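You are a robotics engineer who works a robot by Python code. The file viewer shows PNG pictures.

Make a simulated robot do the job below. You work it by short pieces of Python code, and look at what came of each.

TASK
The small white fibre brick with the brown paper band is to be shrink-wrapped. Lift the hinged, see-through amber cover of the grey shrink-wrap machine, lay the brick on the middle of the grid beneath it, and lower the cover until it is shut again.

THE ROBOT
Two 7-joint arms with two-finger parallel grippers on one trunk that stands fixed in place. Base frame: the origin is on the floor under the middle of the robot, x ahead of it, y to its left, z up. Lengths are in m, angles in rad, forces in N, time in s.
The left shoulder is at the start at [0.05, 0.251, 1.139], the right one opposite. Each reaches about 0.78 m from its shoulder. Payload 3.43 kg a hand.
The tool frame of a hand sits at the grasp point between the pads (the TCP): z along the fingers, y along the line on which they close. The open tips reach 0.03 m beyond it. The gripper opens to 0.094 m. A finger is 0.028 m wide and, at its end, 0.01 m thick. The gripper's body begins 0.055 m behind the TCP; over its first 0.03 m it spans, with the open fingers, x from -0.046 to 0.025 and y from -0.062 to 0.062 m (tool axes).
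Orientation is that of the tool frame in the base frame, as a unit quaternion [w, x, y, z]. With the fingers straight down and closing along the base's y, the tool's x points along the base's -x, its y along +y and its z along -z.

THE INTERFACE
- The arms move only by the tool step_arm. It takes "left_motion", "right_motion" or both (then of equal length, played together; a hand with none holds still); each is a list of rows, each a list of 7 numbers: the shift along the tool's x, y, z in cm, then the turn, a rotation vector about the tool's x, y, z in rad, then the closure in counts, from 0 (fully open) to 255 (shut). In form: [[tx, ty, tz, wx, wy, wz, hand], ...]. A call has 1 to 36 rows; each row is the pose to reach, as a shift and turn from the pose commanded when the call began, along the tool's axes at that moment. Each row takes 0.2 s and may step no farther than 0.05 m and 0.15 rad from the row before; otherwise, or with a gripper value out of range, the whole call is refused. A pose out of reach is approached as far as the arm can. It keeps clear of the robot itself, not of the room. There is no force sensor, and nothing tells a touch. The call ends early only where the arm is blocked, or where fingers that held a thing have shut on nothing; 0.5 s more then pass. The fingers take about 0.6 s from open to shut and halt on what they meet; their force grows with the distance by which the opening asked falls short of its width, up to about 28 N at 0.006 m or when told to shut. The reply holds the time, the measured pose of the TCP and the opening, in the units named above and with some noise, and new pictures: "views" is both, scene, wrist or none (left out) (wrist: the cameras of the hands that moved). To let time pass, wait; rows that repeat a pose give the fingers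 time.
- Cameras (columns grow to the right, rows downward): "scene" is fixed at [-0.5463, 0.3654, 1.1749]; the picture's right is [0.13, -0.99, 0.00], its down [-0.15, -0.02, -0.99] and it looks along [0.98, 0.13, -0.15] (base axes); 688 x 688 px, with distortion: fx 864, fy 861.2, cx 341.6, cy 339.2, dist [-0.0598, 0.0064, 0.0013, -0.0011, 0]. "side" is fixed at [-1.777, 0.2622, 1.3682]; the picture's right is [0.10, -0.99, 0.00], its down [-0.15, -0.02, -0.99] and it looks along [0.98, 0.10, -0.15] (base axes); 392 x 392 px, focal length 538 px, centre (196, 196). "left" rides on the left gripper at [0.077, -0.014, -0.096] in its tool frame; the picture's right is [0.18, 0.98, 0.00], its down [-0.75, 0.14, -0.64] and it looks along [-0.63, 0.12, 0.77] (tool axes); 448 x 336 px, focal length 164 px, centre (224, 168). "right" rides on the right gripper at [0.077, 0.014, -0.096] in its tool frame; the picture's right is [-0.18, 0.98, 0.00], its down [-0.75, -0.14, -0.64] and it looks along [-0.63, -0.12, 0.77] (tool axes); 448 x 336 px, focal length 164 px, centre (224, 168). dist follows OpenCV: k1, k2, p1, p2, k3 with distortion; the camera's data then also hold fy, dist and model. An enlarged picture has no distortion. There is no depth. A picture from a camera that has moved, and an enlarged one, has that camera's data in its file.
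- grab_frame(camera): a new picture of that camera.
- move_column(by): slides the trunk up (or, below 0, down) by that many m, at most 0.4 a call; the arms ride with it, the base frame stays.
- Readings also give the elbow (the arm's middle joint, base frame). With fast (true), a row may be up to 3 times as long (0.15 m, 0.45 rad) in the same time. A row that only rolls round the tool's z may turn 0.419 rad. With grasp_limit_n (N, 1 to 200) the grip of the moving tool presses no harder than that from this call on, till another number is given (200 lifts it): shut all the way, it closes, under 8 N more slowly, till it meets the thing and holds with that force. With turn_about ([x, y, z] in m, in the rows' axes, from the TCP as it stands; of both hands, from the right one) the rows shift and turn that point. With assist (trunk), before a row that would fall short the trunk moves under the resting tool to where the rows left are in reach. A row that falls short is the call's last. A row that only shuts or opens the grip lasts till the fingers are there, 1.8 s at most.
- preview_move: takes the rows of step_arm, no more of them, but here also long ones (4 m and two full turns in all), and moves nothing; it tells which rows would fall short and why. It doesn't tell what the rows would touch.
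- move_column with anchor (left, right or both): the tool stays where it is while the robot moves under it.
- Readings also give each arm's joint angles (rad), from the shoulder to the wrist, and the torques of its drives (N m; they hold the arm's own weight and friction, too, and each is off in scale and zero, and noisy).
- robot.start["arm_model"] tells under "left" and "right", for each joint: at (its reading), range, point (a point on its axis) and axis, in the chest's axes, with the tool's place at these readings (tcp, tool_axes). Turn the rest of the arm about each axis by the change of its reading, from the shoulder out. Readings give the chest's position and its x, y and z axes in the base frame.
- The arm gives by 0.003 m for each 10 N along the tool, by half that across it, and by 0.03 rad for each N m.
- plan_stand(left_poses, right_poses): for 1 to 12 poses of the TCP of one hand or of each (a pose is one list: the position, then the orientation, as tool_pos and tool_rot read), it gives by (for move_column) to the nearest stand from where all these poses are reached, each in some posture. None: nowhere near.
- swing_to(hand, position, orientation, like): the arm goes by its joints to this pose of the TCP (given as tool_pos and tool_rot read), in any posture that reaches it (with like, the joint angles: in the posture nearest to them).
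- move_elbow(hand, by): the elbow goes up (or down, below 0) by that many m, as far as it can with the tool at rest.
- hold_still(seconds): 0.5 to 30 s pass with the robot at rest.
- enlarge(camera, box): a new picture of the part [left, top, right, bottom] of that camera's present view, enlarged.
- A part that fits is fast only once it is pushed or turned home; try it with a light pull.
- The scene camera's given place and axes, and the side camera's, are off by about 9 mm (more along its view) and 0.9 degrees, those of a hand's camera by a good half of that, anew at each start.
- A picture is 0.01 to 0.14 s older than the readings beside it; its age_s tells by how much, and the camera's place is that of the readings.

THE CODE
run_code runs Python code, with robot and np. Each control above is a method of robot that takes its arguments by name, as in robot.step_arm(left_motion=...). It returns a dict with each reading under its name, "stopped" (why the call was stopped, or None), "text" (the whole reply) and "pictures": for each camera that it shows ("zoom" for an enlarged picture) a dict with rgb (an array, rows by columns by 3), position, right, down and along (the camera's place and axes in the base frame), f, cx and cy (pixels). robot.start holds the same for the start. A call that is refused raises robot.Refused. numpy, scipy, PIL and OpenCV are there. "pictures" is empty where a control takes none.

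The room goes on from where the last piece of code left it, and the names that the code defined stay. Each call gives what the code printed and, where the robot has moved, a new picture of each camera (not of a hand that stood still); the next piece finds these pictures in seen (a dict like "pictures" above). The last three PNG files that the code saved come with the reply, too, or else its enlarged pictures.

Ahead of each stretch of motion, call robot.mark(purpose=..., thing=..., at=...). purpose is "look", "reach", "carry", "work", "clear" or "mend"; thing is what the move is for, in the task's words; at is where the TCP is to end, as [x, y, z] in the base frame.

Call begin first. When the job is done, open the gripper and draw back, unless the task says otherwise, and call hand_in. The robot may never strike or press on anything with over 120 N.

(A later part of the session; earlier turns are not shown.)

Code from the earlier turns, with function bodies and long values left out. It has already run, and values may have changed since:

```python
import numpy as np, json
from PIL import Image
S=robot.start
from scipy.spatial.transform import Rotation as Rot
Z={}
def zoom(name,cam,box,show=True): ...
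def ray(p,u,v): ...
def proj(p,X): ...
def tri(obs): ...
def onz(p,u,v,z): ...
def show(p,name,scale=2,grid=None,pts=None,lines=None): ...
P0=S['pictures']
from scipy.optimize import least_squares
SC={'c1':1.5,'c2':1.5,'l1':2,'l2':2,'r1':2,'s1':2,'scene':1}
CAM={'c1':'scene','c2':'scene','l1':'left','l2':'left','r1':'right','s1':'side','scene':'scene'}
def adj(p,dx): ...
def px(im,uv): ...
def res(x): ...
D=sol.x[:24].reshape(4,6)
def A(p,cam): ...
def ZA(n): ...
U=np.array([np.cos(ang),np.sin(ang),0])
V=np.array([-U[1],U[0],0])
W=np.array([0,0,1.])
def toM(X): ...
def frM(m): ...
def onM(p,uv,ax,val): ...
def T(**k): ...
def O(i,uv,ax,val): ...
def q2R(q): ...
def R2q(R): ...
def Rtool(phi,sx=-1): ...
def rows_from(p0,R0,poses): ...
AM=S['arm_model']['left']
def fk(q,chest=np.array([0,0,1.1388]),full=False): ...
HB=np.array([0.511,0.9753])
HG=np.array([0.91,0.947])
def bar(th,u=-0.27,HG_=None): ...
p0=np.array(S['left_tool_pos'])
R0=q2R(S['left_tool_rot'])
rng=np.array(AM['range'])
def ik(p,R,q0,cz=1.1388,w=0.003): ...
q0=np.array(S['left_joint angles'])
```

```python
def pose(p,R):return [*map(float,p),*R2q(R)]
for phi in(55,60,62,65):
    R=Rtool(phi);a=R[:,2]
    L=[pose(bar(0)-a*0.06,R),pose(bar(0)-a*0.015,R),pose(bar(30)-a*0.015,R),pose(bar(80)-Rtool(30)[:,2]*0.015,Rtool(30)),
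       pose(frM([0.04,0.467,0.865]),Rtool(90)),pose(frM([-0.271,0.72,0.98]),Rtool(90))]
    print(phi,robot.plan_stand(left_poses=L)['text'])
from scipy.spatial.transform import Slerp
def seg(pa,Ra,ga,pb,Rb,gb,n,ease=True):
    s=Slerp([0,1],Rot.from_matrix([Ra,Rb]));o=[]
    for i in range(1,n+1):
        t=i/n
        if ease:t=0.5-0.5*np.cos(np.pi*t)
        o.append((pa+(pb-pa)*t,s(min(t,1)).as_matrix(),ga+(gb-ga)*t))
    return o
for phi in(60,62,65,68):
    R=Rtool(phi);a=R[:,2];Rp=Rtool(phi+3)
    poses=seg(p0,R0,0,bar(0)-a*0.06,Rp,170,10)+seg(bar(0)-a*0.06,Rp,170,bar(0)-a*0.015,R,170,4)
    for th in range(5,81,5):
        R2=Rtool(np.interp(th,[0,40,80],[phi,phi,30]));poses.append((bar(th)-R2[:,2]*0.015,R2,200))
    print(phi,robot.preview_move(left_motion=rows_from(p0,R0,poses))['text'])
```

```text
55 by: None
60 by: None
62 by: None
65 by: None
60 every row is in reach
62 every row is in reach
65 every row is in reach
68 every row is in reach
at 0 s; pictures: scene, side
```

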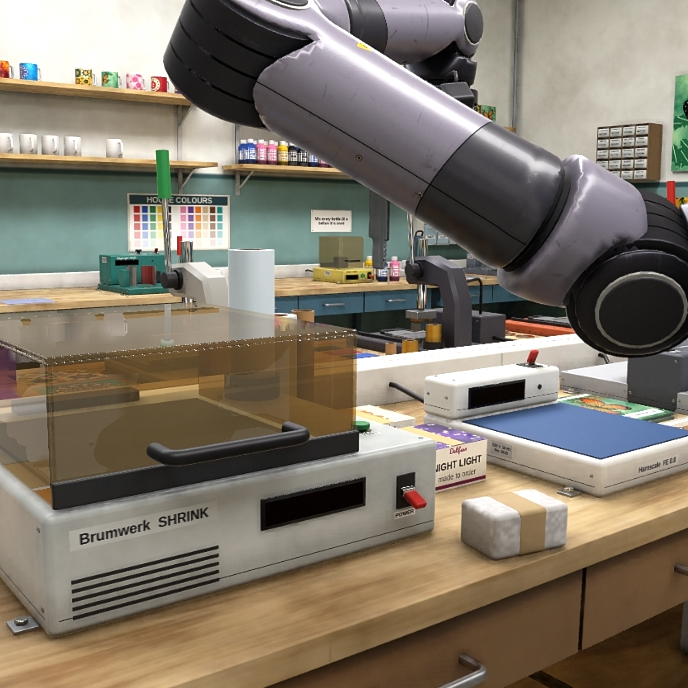

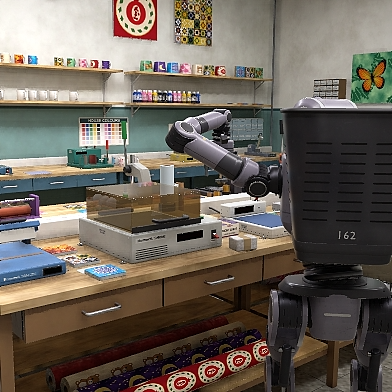

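```python
phi=62;R=Rtool(phi);a=R[:,2]
L={'pre':(bar(0)-a*0.06,R),'grasp':(bar(0)-a*0.015,R),'30':(bar(30)-a*0.015,R),'80':(bar(80)-Rtool(30)[:,2]*0.015,Rtool(30)),'70':(bar(70)-Rtool(30)[:,2]*0.015,Rtool(30)),
   'brick':(frM([0.04,0.467,0.865]),Rtool(90)),'grid':(frM([-0.271,0.72,0.98]),Rtool(90))}
for k,(p,R_) in L.items():
    print(k,robot.plan_stand(left_poses=[pose(p,R_)])['text'],'|',robot.preview_move(left_motion=rows_from(p0,R0,seg(p0,R0,0,p,R_,0,12)))['text'])
```

```text
pre by: 0.0 | every row is in reach
grasp by: 0.0 | every row is in reach
30 by: 0.0 | every row is in reach
80 by: None | every row is in reach
70 by: 0.0 | every row is in reach
brick by: 0.0 | every row is in reach
grid by: 0.0 | every row is in reach
at 0 s; pictures: scene, side
```

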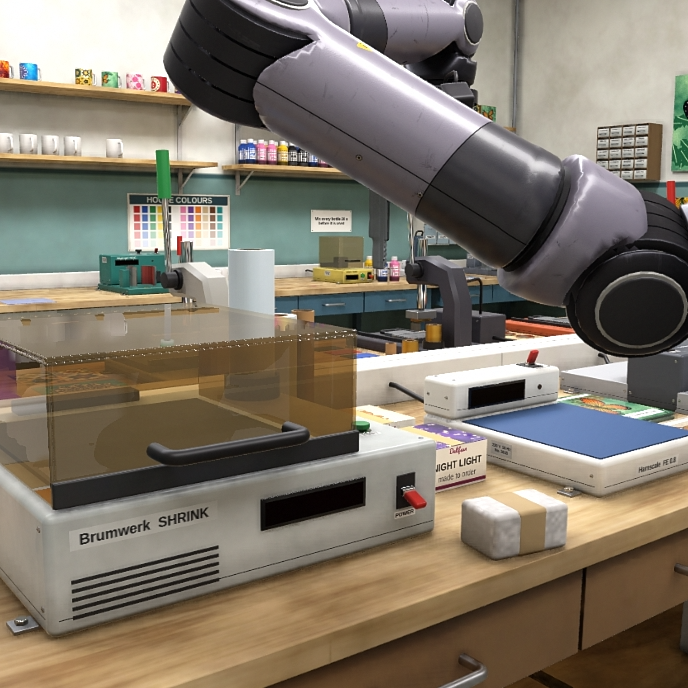

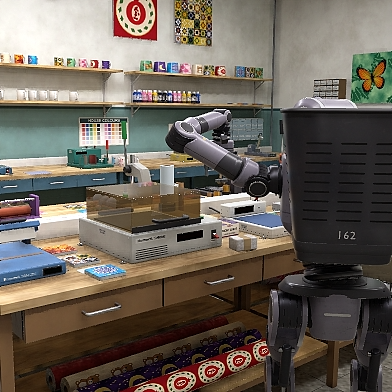

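```python
cmd=[p0.copy(),R0.copy(),0]
LOG=[]
def go(poses,**k):
    rows=rows_from(cmd[0],cmd[1],poses)
    r=robot.step_arm(left_motion=rows,**k)
    cmd[:]=[poses[-1][0].copy(),poses[-1][1].copy(),poses[-1][2]]
    rep(r);return r
def rep(r):
    LOG.append(r)
    p=np.array(r['left_tool_pos']);R=q2R(r['left_tool_rot'])
    print('stopped',r['stopped'],'t',r['clock'],'M',toM(p).round(4),'err',toM(p-cmd[0]).round(4),'rot',toM(Rot.from_matrix(R@cmd[1].T).as_rotvec()).round(3),'gap',r['left_finger_gap'])
    print(' q',r['left_joint angles'],'tau',r['left_joint torques'],'elbow',toM(r['left_elbow']).round(3),'chest',r['chest position'])
UG=-0.268
Rg=Rtool(62);a=Rg[:,2]
pre=bar(0,UG)-a*0.058
poses=seg(p0,R0,0,pre,Rg,171,11)
print(robot.preview_move(left_motion=rows_from(p0,R0,poses))['text'])
robot.mark(purpose='reach',thing='handle of the amber cover',at=list(map(float,bar(0,UG)-a*0.014)))
r=go(poses)
```

```text
every row is in reach
stopped None t 2.6 M [-0.2657  0.4846  1.0256] err [ 0.0023  0.0008 -0.0009] rot [ 0.004 -0.001  0.001] gap 0.0318
 q [1.651, 2.56, -1.328, 2.485, 1.44, -1.422, -0.862] tau [-4.4, -1.14, 4.97, -0.49, -0.3, 0.31, 0.03] elbow [-0.44   0.17   1.123] chest [-0.0, 0.0, 1.1385]
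at 3 s; pictures: scene, left, side
```

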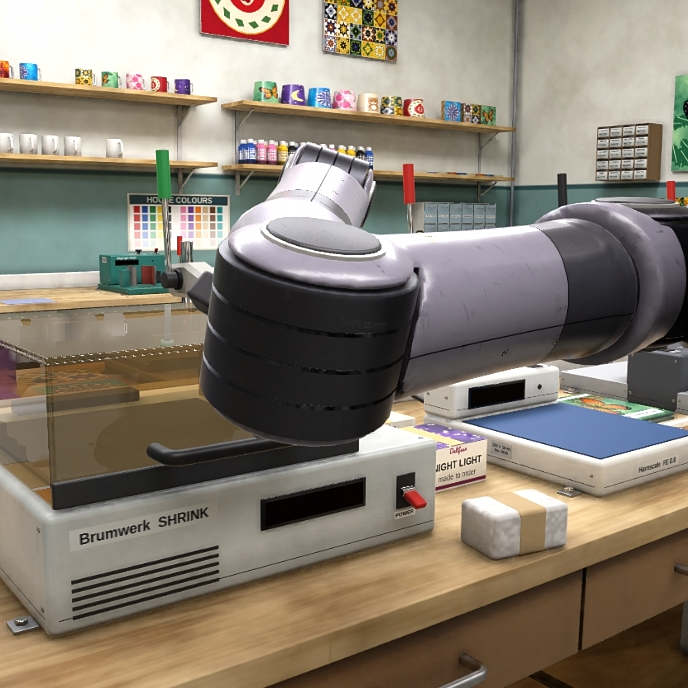

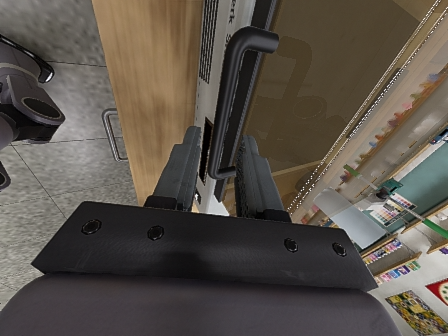

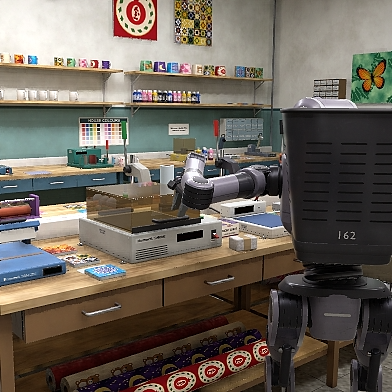

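```python
def camR(p):return np.stack([p['right'],p['down'],p['along']],1)
C0=camR(P0['left']);DL=np.r_[C0.T@D[2,:3],C0.T@D[2,3:]]
def AL(p):
    C=camR(p);return adj(p,np.r_[C@DL[:3],C@DL[3:]])
def cov(pts,th,h=None):
    h=HG if h is None else h
    pts=np.array(pts,float);d=pts[:,1:]-h;c,s=np.cos(np.radians(th)),np.sin(np.radians(th))
    return frM(np.c_[pts[:,0],h[0]+c*d[:,0]+s*d[:,1],h[1]-s*d[:,0]+c*d[:,1]])
def model(th,h=None):
    L=[[[-.3405,.547,HB[1]],[-.3405,HB[0],HB[1]],[-.2011,HB[0],HB[1]],[-.2011,.547,HB[1]]]]
    for z in(.937,1.065):L.append([[-.43,.548,z],[-.112,.548,z],[-.112,.9,z],[-.43,.9,z],[-.43,.548,z]])
    for u in(-.43,-.112):
        for v in(.548,.9):L.append([[u,v,.937],[u,v,1.065]])
    return [cov(l,th,h) for l in L]
zoom('l4','left',[110,10,390,220]);SC['l4']=2.5
show(AL(Z['l4']),'a',2.5,50,lines=model(0))
zoom('s3','side',[150,160,220,230]);show(A(Z['s3'],'side'),'b',2,50,lines=model(0),pts=[r['left_tool_pos']])
```

```text
at 3 s; pictures: a.png, b.png
```

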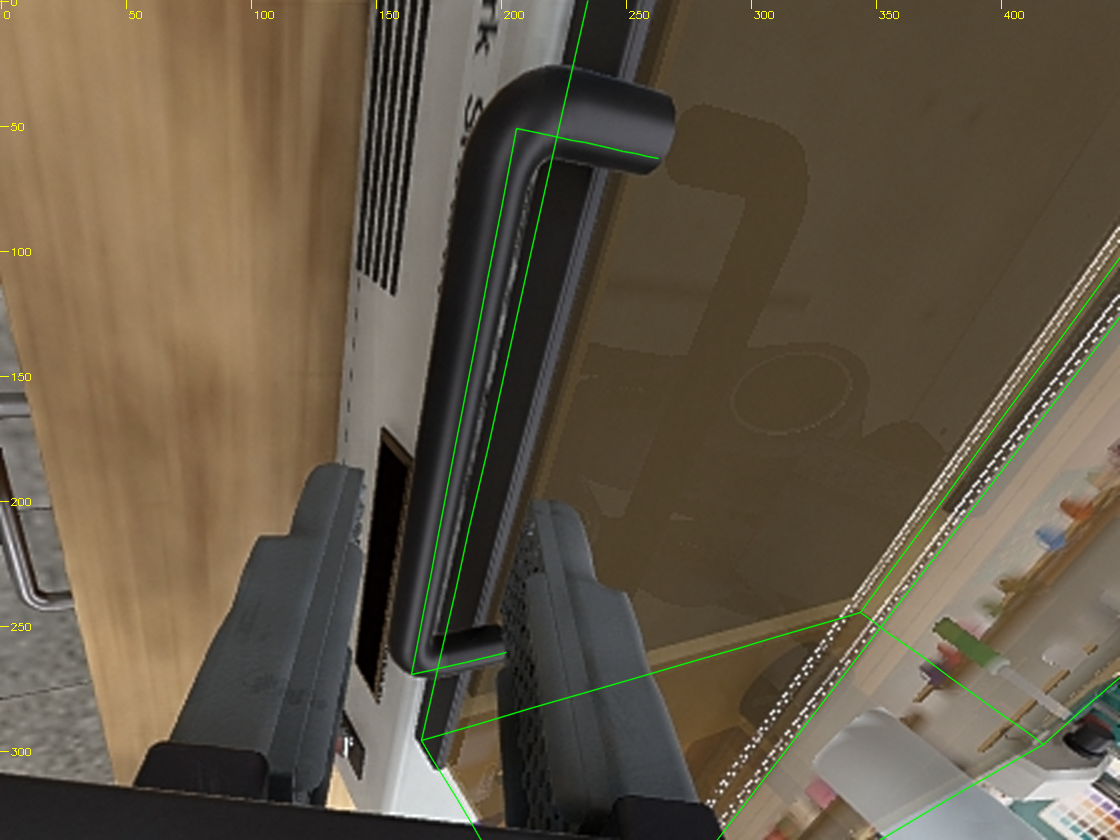

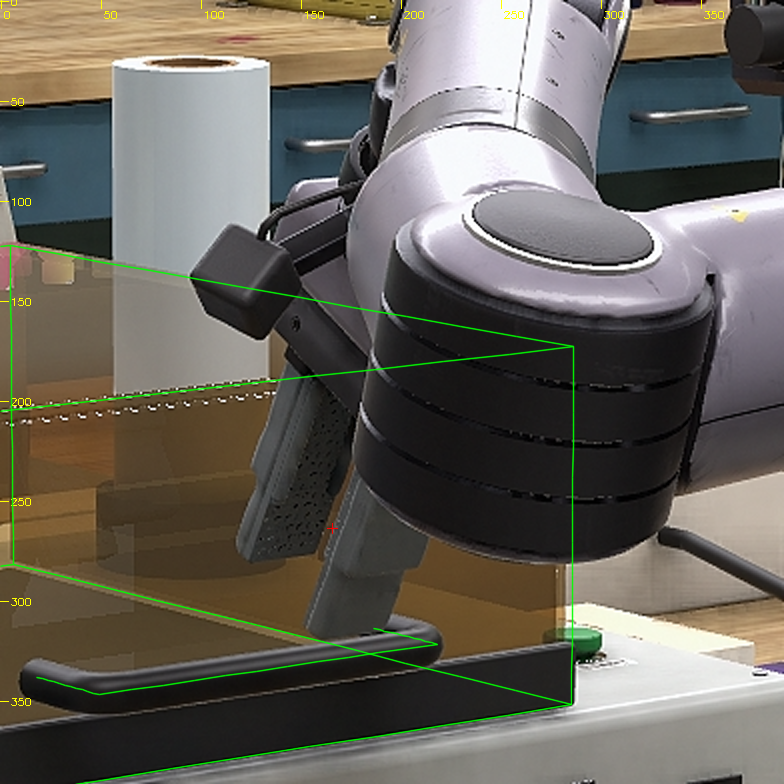

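```python
pm=np.array(r['left_tool_pos']);Rm=q2R(r['left_tool_rot'])
tips=np.array([[x,y,0.03] for y in(-.0159,.0159,-.0259,.0259) for x in(.012,-.012)])@Rm.T+pm
for nm,c in(('raw',Z['l4']),('adj',AL(Z['l4']))):
    print(nm,((proj(c,tips)+.5)*2.5).round(0).tolist())
    for uv in((463,350),(430,350),(497,350),(422,580),(490,200)):
        print(uv,onM(c,px('l4',uv),2,HB[1]).round(4))
    print('attach',onM(c,px('l4',(662,132)),2,HB[1]).round(4))
zoom('l5','left',[170,100,290,190]);show(Z['l5'],'a',2.5,50,pts=tips)
```

```text
raw [[398.0, 485.0], [385.0, 577.0], [544.0, 510.0], [517.0, 597.0], [351.0, 478.0], [343.0, 571.0], [588.0, 517.0], [558.0, 603.0]]
(463, 350) [-0.3002  0.5047  0.9753]
(430, 350) [-0.3     0.4965  0.9753]
(497, 350) [-0.3003  0.5135  0.9753]
(422, 580) [-0.2374  0.5051  0.9753]
(490, 200) [-0.3283  0.5046  0.9753]
attach [-0.3442  0.542   0.9753]
adj [[382.0, 491.0], [371.0, 584.0], [530.0, 515.0], [505.0, 603.0], [334.0, 483.0], [328.0, 577.0], [575.0, 522.0], [546.0, 609.0]]
(463, 350) [-0.301   0.5082  0.9753]
(430, 350) [-0.3008  0.5001  0.9753]
(497, 350) [-0.3011  0.5171  0.9753]
(422, 580) [-0.2387  0.5085  0.9753]
(490, 200) [-0.329   0.5082  0.9753]
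attach [-0.3448  0.5457  0.9753]
at 3 s; pictures: a.png
```

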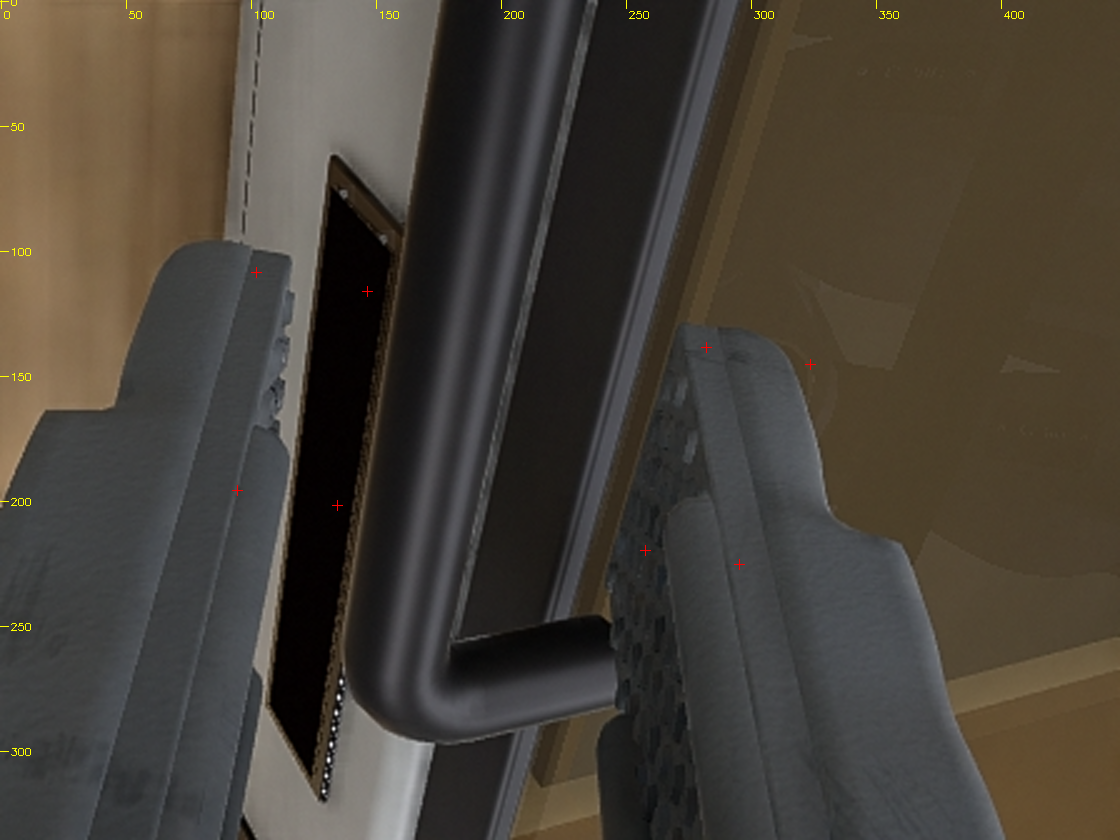

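```python
HB[:]=[0.510,0.9757];BK=0.012
pg=bar(0,UG)-a*BK
r=go(seg(cmd[0],cmd[1],171,pg,Rg,171,5)+[(pg,Rg,255)],grasp_limit_n=18,views='wrist')
W0=r['pictures']['left']
def PH(th):return np.interp(th,[0,30,80],[62,62,28])
def arc(t0,t1,n,g=255):
    o=[]
    for i in range(1,n+1):
        th=t0+(t1-t0)*(0.5-0.5*np.cos(np.pi*i/n));R=Rtool(PH(th));o.append((bar(th,UG)-R[:,2]*BK,R,g))
    return o
if r['stopped'] is None and 0.008<r['left_finger_gap']<0.018:
    ps=arc(0,28,12)
    pv=robot.preview_move(left_motion=rows_from(cmd[0],cmd[1],ps))['text'];print(pv)
    if pv.startswith('every'):
        robot.mark(purpose='work',thing='amber cover',at=list(map(float,bar(65,UG)-Rtool(PH(65))[:,2]*BK)))
        r=go(ps)
Image.fromarray(W0['rgb']).resize((896,672)).save('a.png')
```

```text
stopped None t 5.3 M [-0.2679  0.5058  0.9845] err [ 0.0001  0.0014 -0.0018] rot [ 0.001 -0.006  0.005] gap 0.0138
 q [1.663, 2.513, -1.534, 2.436, 1.272, -1.311, -0.834] tau [-4.46, -0.72, 4.31, 0.88, 0.04, -0.11, -0.24] elbow [-0.438  0.183  1.12 ] chest [0.0003, 0.0, 1.139]
every row is in reach
stopped None t 8.1 M [-0.2678  0.562   1.1703] err [ 0.0002 -0.0027 -0.0004] rot [-0.013 -0.005  0.007] gap 0.0138
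 q [1.372, 2.145, -0.737, 1.984, 1.651, -1.756, -0.901] tau [-0.64, 1.33, 7.21, -3.05, -1.39, 1.71, -0.2] elbow [-0.429  0.291  1.182] chest [-0.0003, -0.0002, 1.1387]
at 8 s; pictures: scene, left, side, a.png
```

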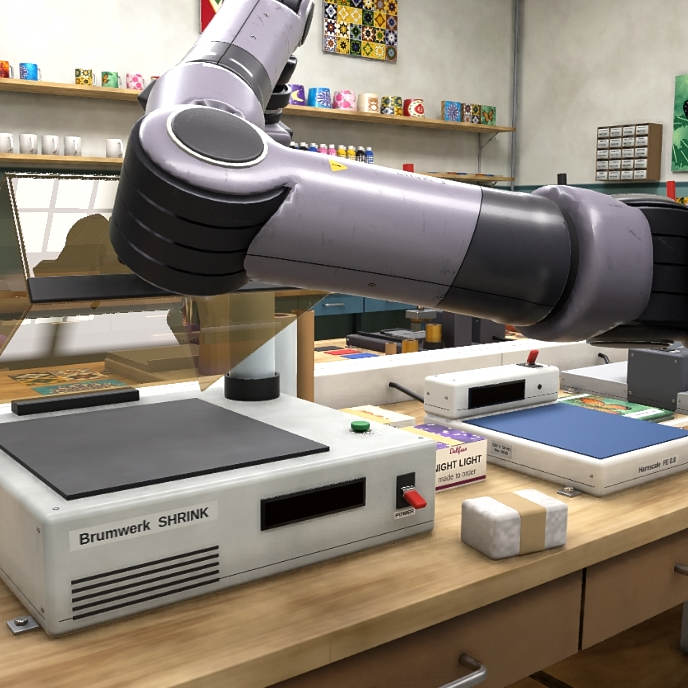

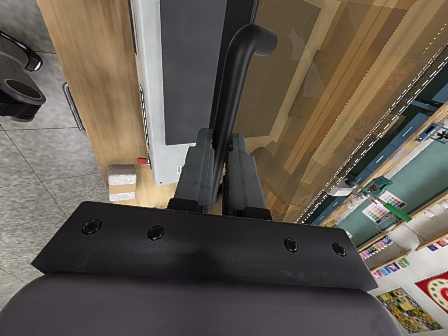

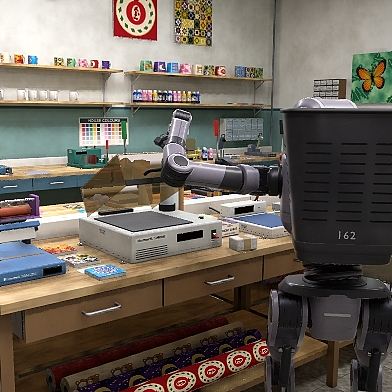

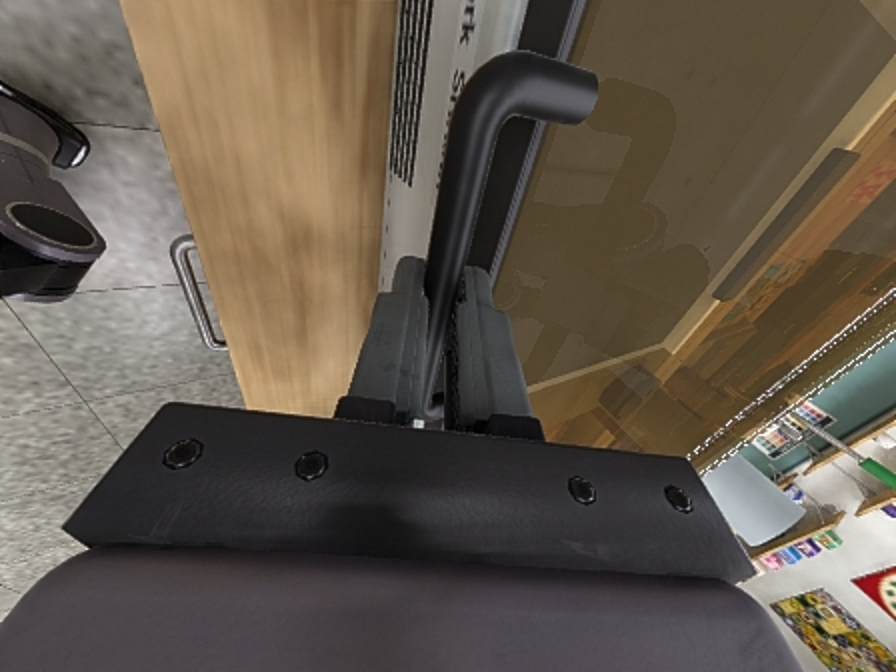

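```python
for n,c,b,s in(('s4','side',[70,140,190,260],2.5),('c4','scene',[0,160,360,520],1.5)):
    zoom(n,c,b);CAM[n]=c;SC[n]=s
    show(ZA(n),n,s,50,lines=model(28))
show(Z['s4'],'s4raw',2.5,50)
```

```text
at 8 s; pictures: s4.png, c4.png, s4raw.png
```

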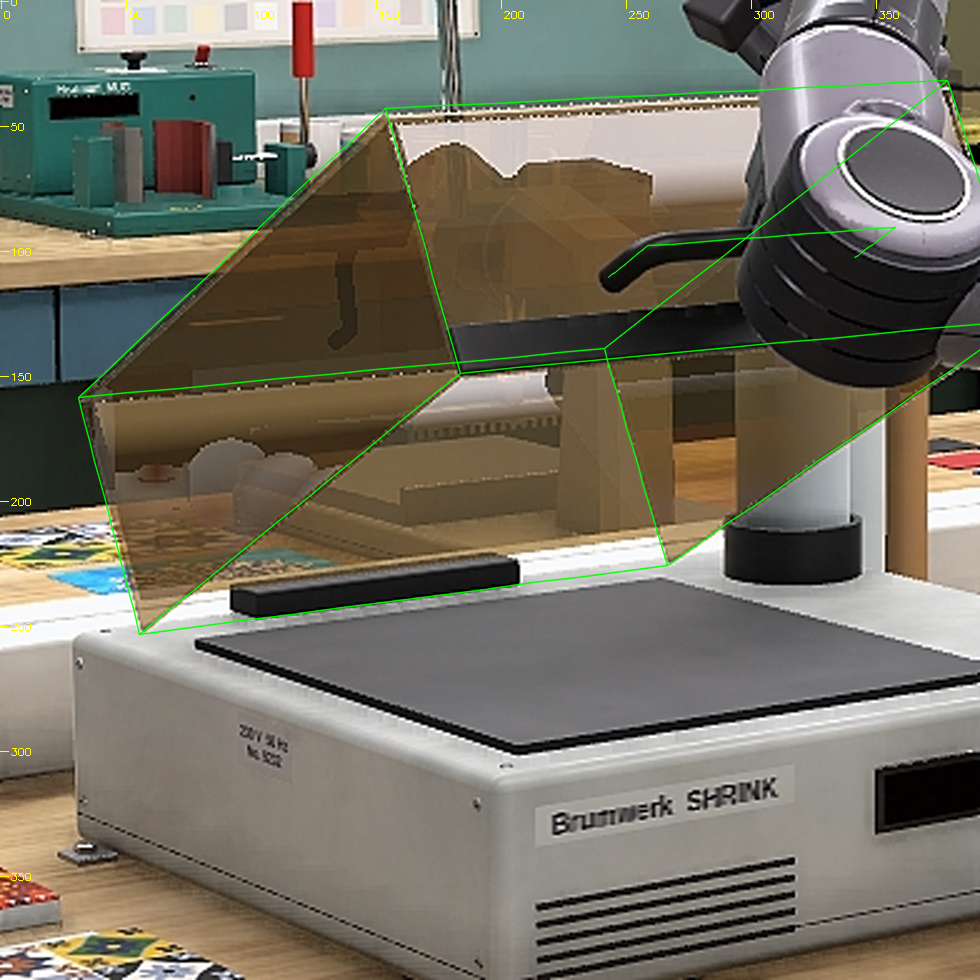

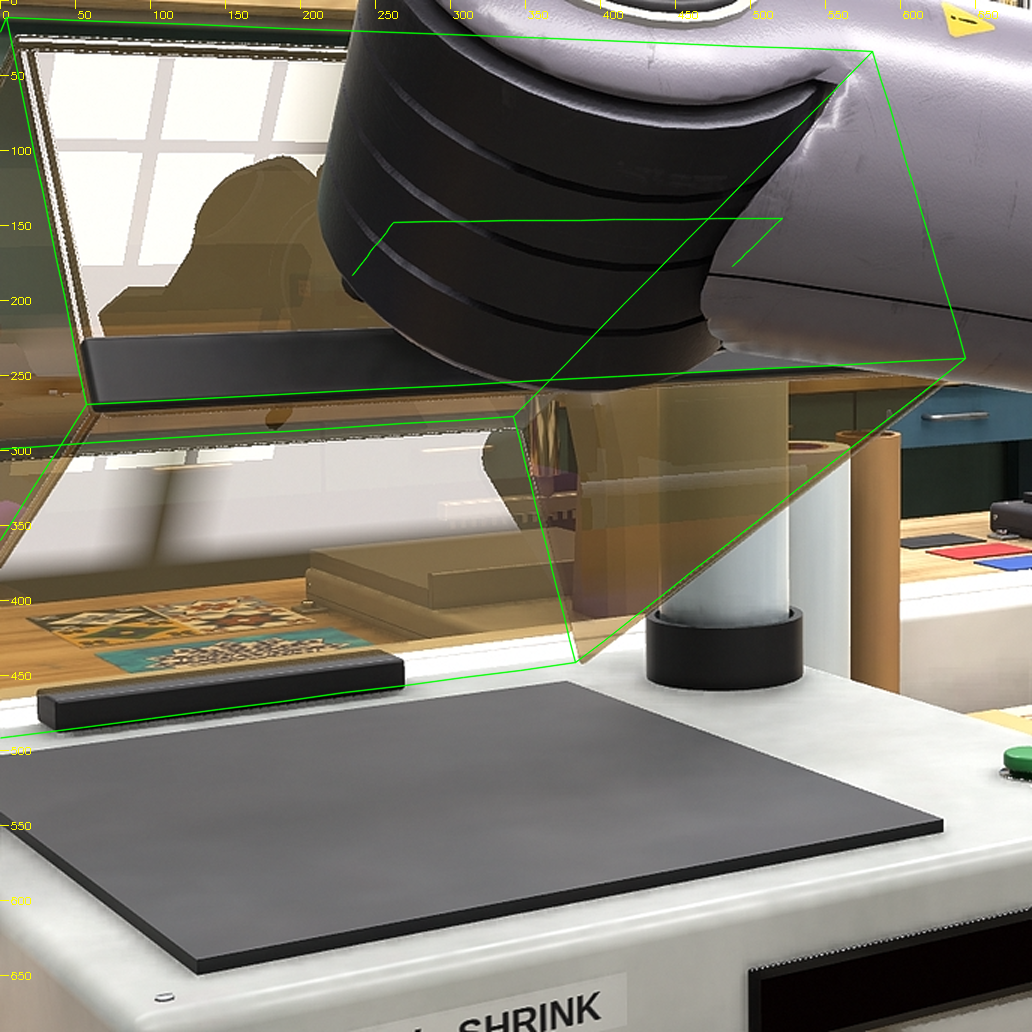

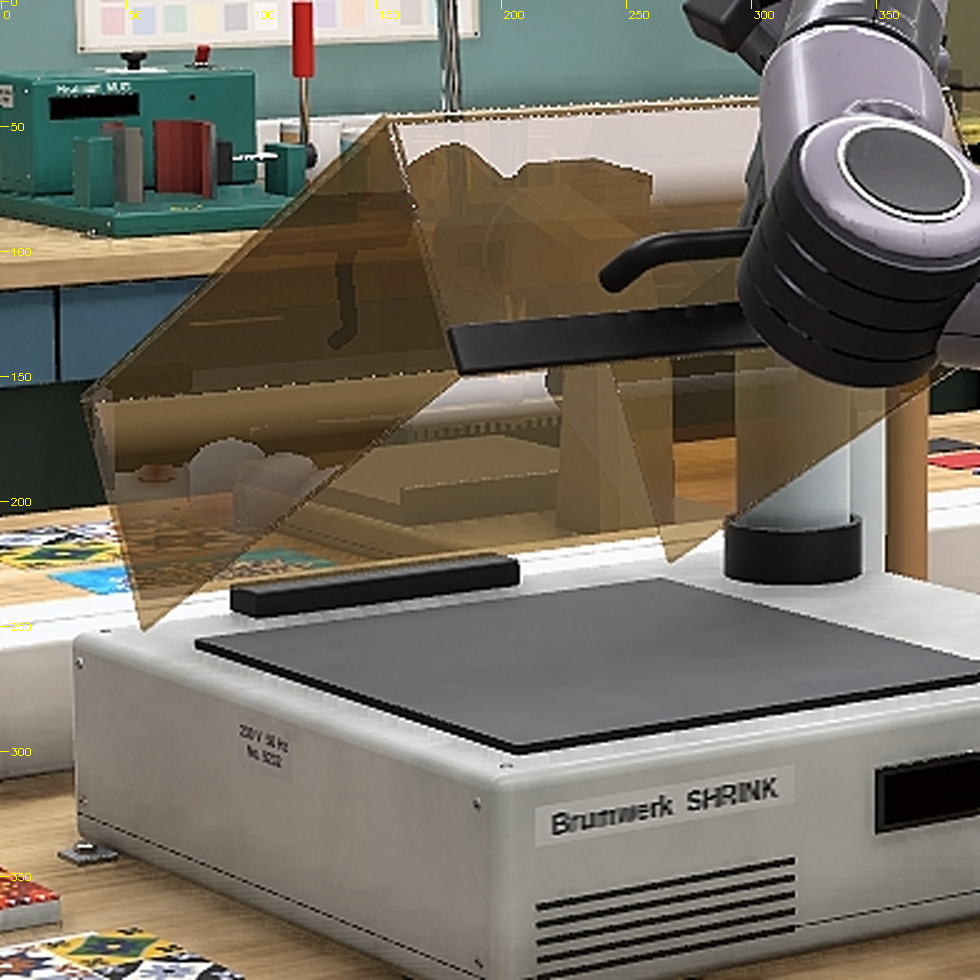

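```python
pairs=[(O('s2',(131,430),0,-.43),O('s4',(143,631),0,-.43)),(O('s2',(122,87),0,-.43),O('s4',(81,397),0,-.43)),
(O('s2',(629,208),0,-.43),O('s4',(384,115),0,-.43)),(O('s2',(638,601),0,-.43),O('s4',(459,375),0,-.43)),
(O('c3',(220,271),0,-.43),O('c4',(17,35),0,-.43)),(O('c3',(256,982),0,-.43),O('c4',(93,412),0,-.43)),(O('c3',(935,443),0,-.112),O('c4',(581,663),0,-.112))]
a0=np.array([p[0] for p in pairs]);a1=np.array([p[1] for p in pairs]);print(np.c_[a0[:,1:],a1[:,1:]])
s=least_squares(lambda x:(toM(cov(a0,x[2],x[:2]))-a1)[:,1:].ravel(),[.91,.947,28]);print(s.x,s.fun.round(4))
G=[O('c4',(198,961),2,.941),O('c4',(943,819),2,.941),O('c4',(568,681),2,.941),O('s4',(195,641),2,.941),O('s4',(514,746),2,.941)];print(np.array(G))
def jac(q):
    P,RT,pts,axs=fk(q,full=True);return np.r_[np.cross(axs,P-pts).T,axs.T]
for rr in LOG:
    print(toM(jac(np.array(rr['left_joint angles']))[:3].T).round(3).tolist())
```

```text
[[0.9001 0.9389 0.8932 0.9449]
 [0.8996 1.0657 0.9536 1.0565]
 [0.5542 1.0649 0.6474 1.2182]
 [0.5524 0.937  0.5869 1.1071]
 [0.5463 1.0655 0.6359 1.2154]
 [0.544  0.9399 0.5798 1.1064]
 [0.8975 0.9379 0.891  0.9436]]
[ 0.90746306  0.95304928 27.52300453] [ 0.0012 -0.001  -0.0011  0.0001 -0.0015 -0.0027 -0.0017 -0.0042  0.0032
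  0.0043 -0.0007  0.0029  0.0006  0.0006]
[[-0.4095  0.5705  0.941 ]
 [-0.1339  0.5694  0.941 ]
 [-0.1305  0.8687  0.941 ]
 [-0.4126  0.8718  0.941 ]
 [-0.4159  0.5686  0.941 ]]
[[0.08, 0.08, 0.104], [-0.264, -0.131, -0.022], [-0.041, 0.102, 0.29], [0.271, -0.163, -0.048], [0.143, -0.108, -0.057], [0.124, 0.127, 0.068], [0.0, -0.0, -0.0]]
[[0.109, 0.109, 0.119], [-0.282, -0.135, -0.027], [-0.046, 0.143, 0.309], [0.304, -0.162, 0.002], [0.137, -0.108, -0.057], [0.127, 0.125, 0.067], [0.0, -0.0, -0.0]]
[[-0.023, -0.023, 0.159], [-0.339, -0.127, 0.066], [0.031, -0.018, 0.313], [0.204, -0.123, -0.085], [0.147, -0.102, -0.053], [0.117, 0.133, 0.069], [0.0, -0.0, -0.0]]
at 8 s; pictures: none, as the robot has not moved
```

```python
HG[:]=[0.907,0.951]
ps=arc(28,57,12)
pv=robot.preview_move(left_motion=rows_from(cmd[0],cmd[1],ps))['text'];print(pv)
if pv.startswith('every'):
    r=go(ps)
    zoom('s5','side',[60,110,200,250]);CAM['s5']='side';SC['s5']=2.5
    show(ZA('s5'),'a',2.5,50,lines=model(57))
```

```text
every row is in reach
stopped None t 10.9 M [-0.269   0.6991  1.3084] err [-0.001  -0.0037  0.0027] rot [-0.005 -0.005 -0.005] gap 0.0138
 q [0.583, 1.977, 0.058, 1.37, 1.45, -1.559, -1.147] tau [1.9, 10.39, 4.73, -1.93, -1.25, 1.73, -0.13] elbow [-0.369  0.37   1.248] chest [-0.0007, -0.0, 1.1384]
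at 11 s; pictures: scene, left, side, a.png
```

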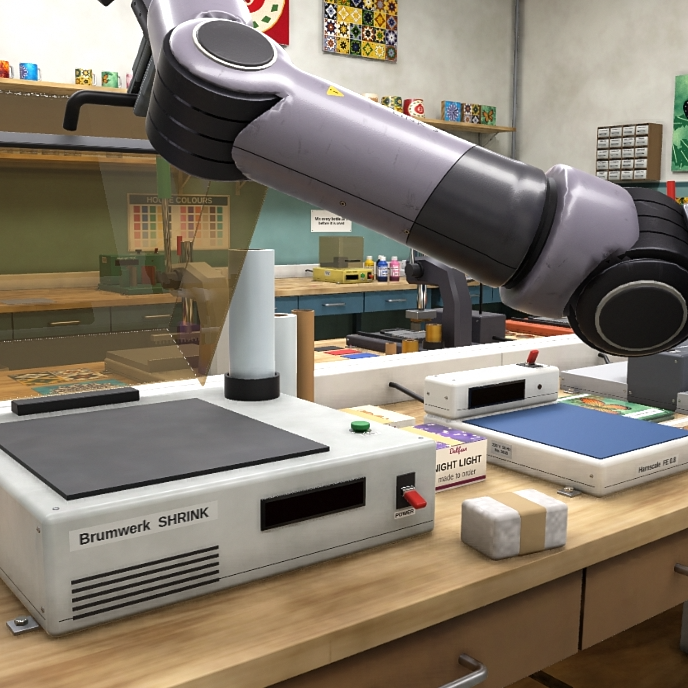

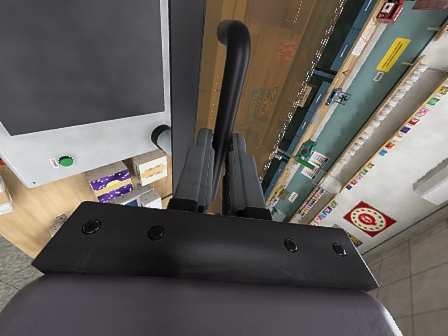

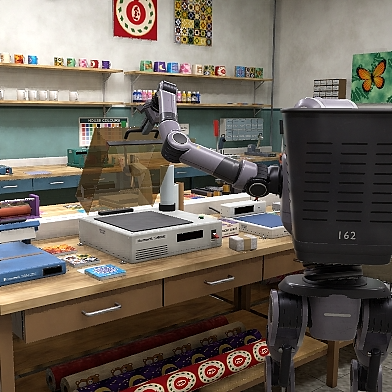

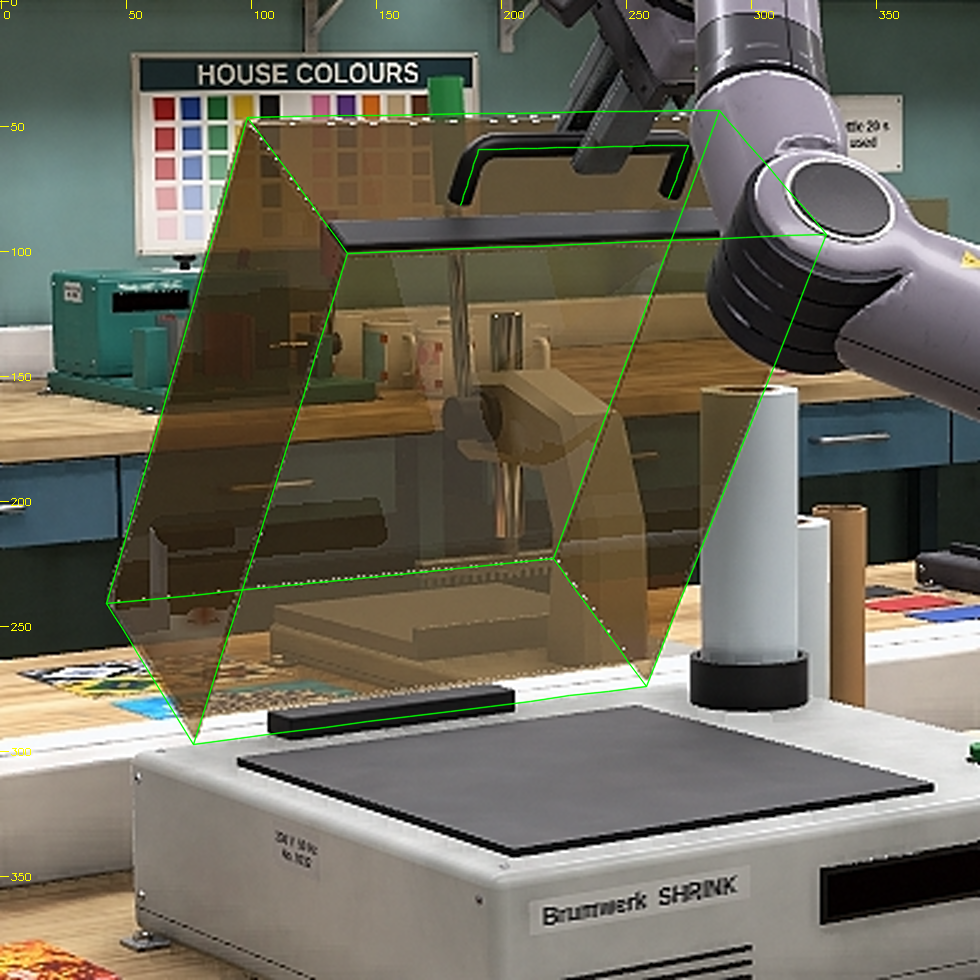

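```python
HG[:]=[0.909,0.954]
def terr(r,th):
    e=toM(np.array(r['left_tool_pos'])-cmd[0]);t=np.radians(th+3.2)
    return e[1]*np.sin(t)+e[2]*np.cos(t),-e[1]*np.cos(t)+e[2]*np.sin(t)
robot.mark(purpose='work',thing='amber cover',at=list(map(float,bar(69,UG)-Rtool(PH(69))[:,2]*BK)))
TH=57
for t1 in(63,69):
    r=go(arc(TH,t1,4));TH=t1;te=terr(r,TH);print(TH,te)
    if r['stopped'] or te[0]<-0.005 or r['left_finger_gap']>0.016 or abs(r['left_joint torques'][5])>2.8:break
zoom('s5','side',[60,110,200,250]);show(ZA('s5'),'a',2.5,50,lines=model(TH))
```

```text
stopped None t 12.9 M [-0.2681  0.7241  1.3236] err [-0.0001 -0.0138 -0.0034] rot [-0.048 -0.005 -0.005] gap 0.0181
 q [0.379, 2.019, 0.164, 1.216, 1.496, -1.461, -1.204] tau [4.01, 14.18, 8.12, -3.66, -3.07, 8.32, 0.11] elbow [-0.353  0.38   1.269] chest [-0.0031, -0.0027, 1.1398]
63 (np.float64(-0.014000842031147886), np.float64(0.0024527266645374027))
at 13 s; pictures: scene, left, side, a.png
```

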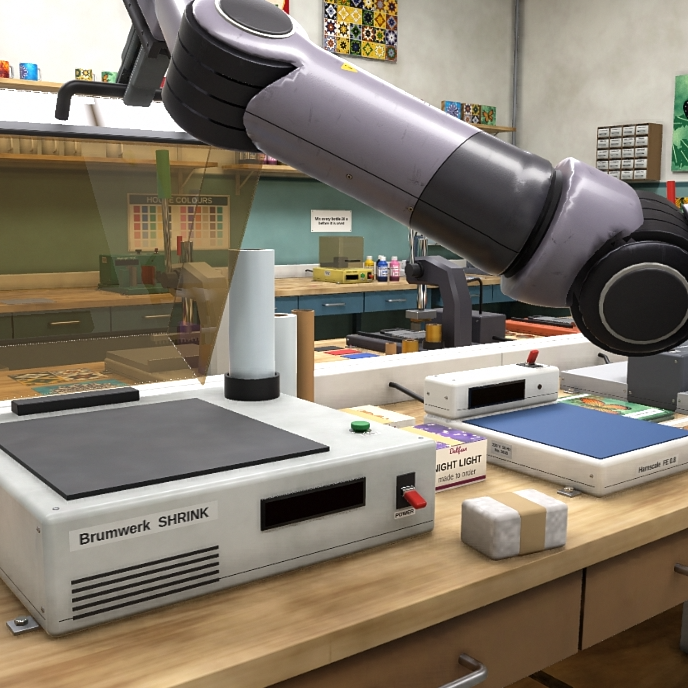

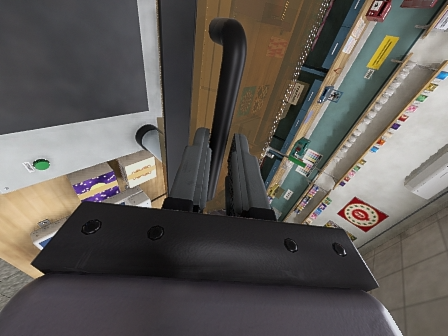

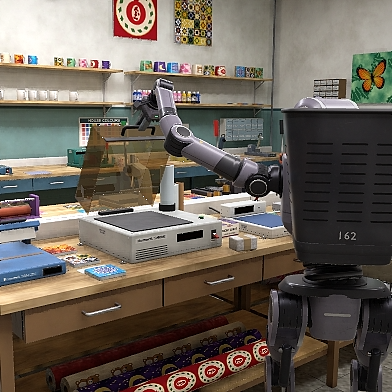

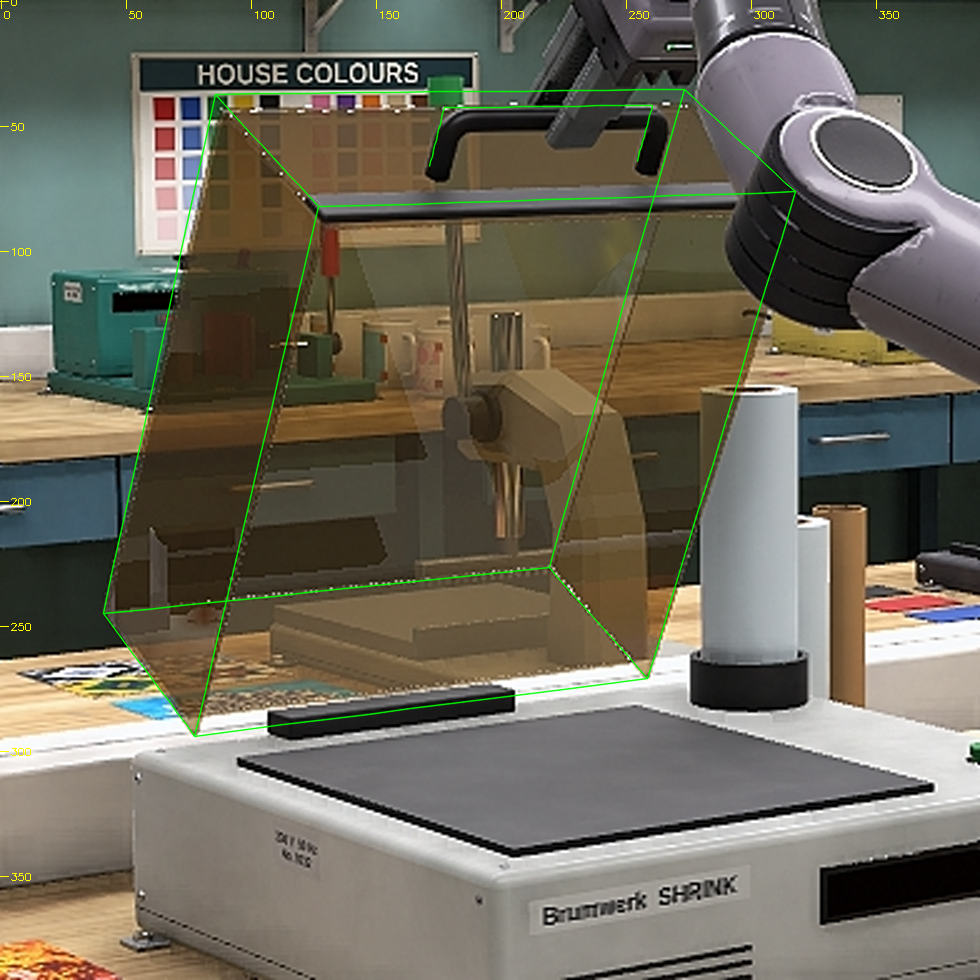

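```python
TH=60.2
Ro=Rtool(PH(TH));po=bar(TH,UG)-Ro[:,2]*BK
robot.mark(purpose='clear',thing='amber cover',at=list(map(float,po-Ro[:,2]*0.06)))
ps=seg(cmd[0],cmd[1],165,po,Ro,165,3)+[(po,Ro,165)]
r=go(ps)
zoom('s5','side',[60,110,200,250]);show(ZA('s5'),'a',2.5,50,lines=model(TH))
zoom('l6','left',[110,0,390,210]);show(AL(Z['l6']),'b',2.5,50,lines=model(TH))
```

```text
stopped None t 15.0 M [-0.2689  0.7202  1.3162] err [-0.0009 -0.0004 -0.0028] rot [ 0.003 -0.003 -0.003] gap 0.033
 q [0.48, 1.99, 0.115, 1.295, 1.449, -1.477, -1.175] tau [2.43, 11.7, 4.82, -0.47, -0.3, 0.79, 0.02] elbow [-0.364  0.375  1.255] chest [-0.0, -0.0003, 1.1388]
at 15 s; pictures: scene, left, side, a.png, b.png
```

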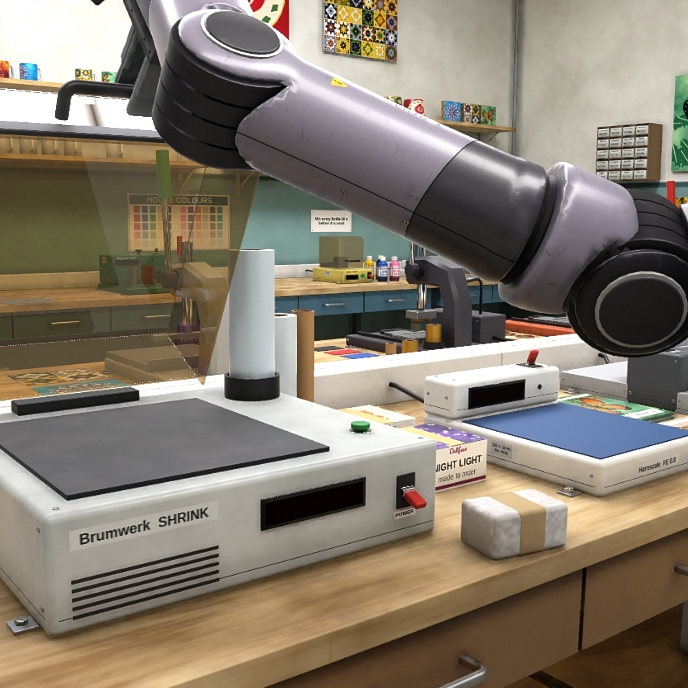

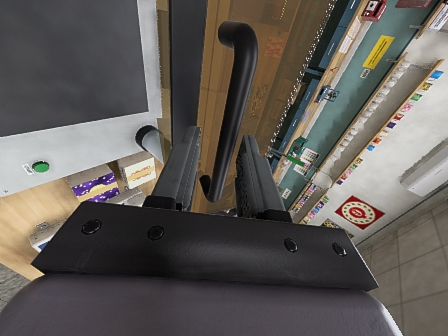

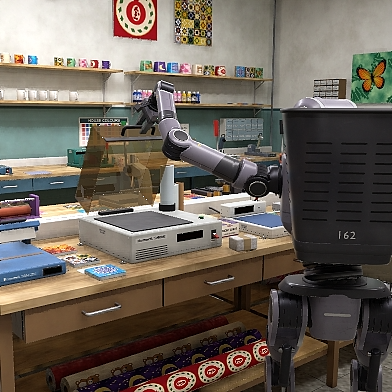

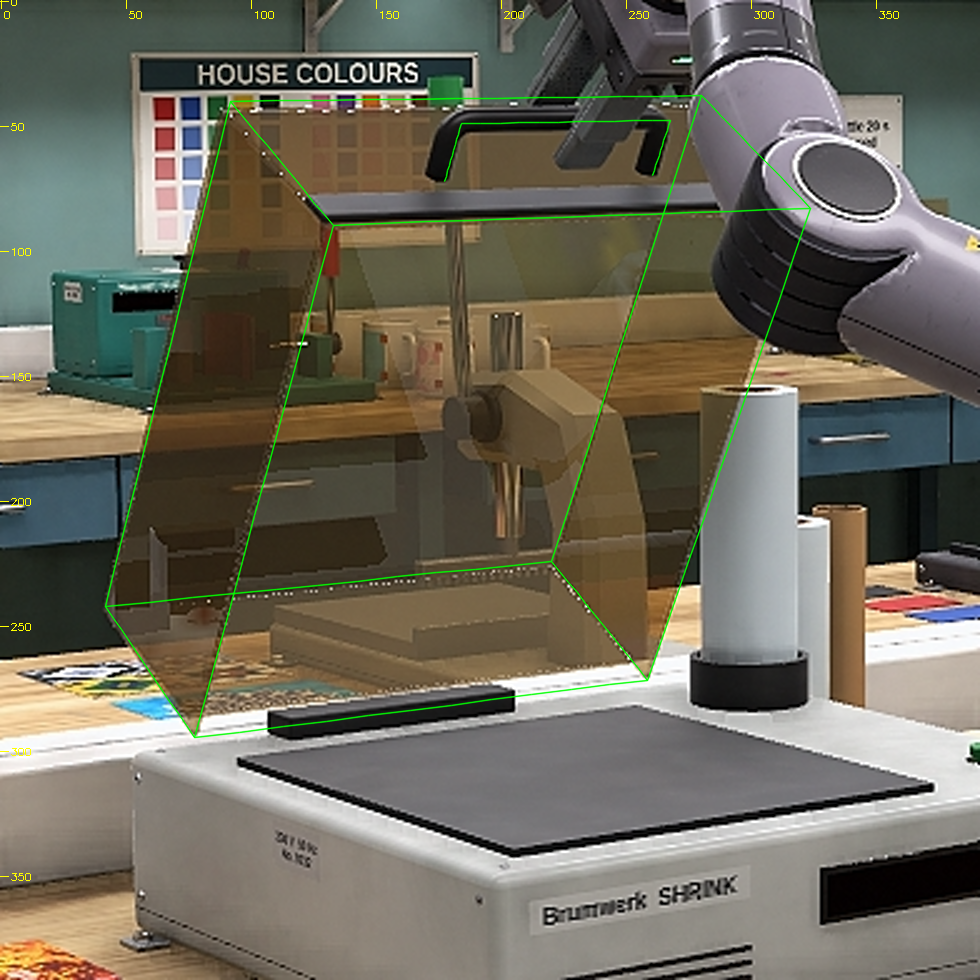

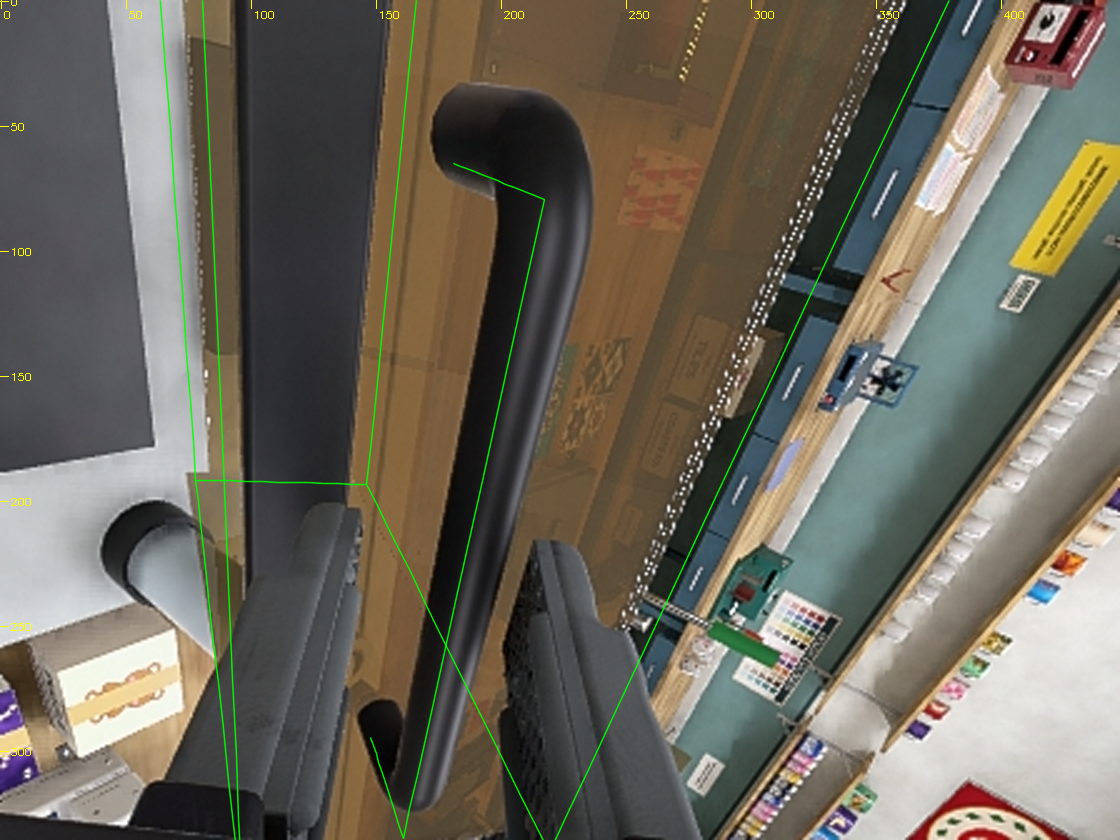

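```python
from scipy.interpolate import PchipInterpolator,CubicSpline
def Rty(phi,yaw=0):return Rot.from_rotvec([0,0,np.radians(yaw)]).as_matrix()@Rtool(phi)
def path(wps,n):
    # waypoints: u,v,z,phi,yaw,grip
    w=np.array(wps,float)
    d=np.linalg.norm(np.diff(w[:,:3],axis=0),axis=1)+0.001*np.linalg.norm(np.diff(w[:,3:5],axis=0),axis=1)
    s=np.r_[0,np.cumsum(d)]/d.sum();f=PchipInterpolator(s,w)
    t=0.5-0.5*np.cos(np.pi*np.arange(1,n+1)/n)
    return [(frM(x[:3]),Rty(x[3],x[4]),float(np.clip(x[5],0,255))) for x in f(t)]
def chk(ps,pr=False):
    pp=[tuple(cmd)]+ps
    print('max step',max(np.linalg.norm(b[0]-a[0]) for a,b in zip(pp,pp[1:])).round(3),round(max(Rot.from_matrix(a[1].T@b[1]).magnitude() for a,b in zip(pp,pp[1:])),3))
    if pr:print(np.array([toM(p[0]) for p in ps]).round(3))
    t=robot.preview_move(left_motion=rows_from(cmd[0],cmd[1],ps))['text'];print(t);return t.startswith('every')
m0=toM(cmd[0]);ph=PH(TH);am=toM(Ro[:,2])
BR=np.array([0.040,0.467]);BY=-11.4
wps=[[*m0,ph,0,165],[*(m0-am*0.035),ph,0,165],[-0.24,0.635,1.335,48,-1,140],[-0.09,0.52,1.16,72,-7,20],[0.025,0.472,1.0,88,BY,0],[*BR,0.935,90,BY,0]]
ps=path(wps,22)
if chk(ps,True):
    robot.mark(purpose='reach',thing='white fibre brick with the brown paper band',at=list(map(float,frM([*BR,0.867]))))
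    r=go(ps)
```

```text
max step 0.049 0.073
[[-0.268  0.718  1.322]
 [-0.268  0.71   1.331]
 [-0.268  0.698  1.342]
 [-0.265  0.678  1.341]
 [-0.252  0.653  1.339]
 [-0.236  0.63   1.333]
 [-0.218  0.609  1.321]
 [-0.196  0.588  1.3  ]
 [-0.171  0.569  1.27 ]
 [-0.145  0.551  1.234]
 [-0.118  0.535  1.197]
 [-0.091  0.521  1.162]
 [-0.065  0.508  1.13 ]
 [-0.038  0.496  1.099]
 [-0.013  0.486  1.068]
 [ 0.007  0.479  1.039]
 [ 0.021  0.474  1.012]
 [ 0.029  0.471  0.987]
 [ 0.035  0.469  0.965]
 [ 0.038  0.468  0.949]
 [ 0.039  0.467  0.938]
 [ 0.04   0.467  0.935]]
every row is in reach
stopped None t 19.9 M [0.0405 0.4675 0.9335] err [ 0.0005  0.0005 -0.0015] rot [ 0.007 -0.002  0.001] gap 0.0929
 q [-0.648, 2.327, 0.353, 2.155, 1.89, -0.92, -0.129] tau [8.85, 4.04, 4.02, -1.44, -0.07, 0.1, 0.03] elbow [-0.194  0.46   1.297] chest [0.0001, -0.0004, 1.1371]
at 20 s; pictures: scene, left, side
```

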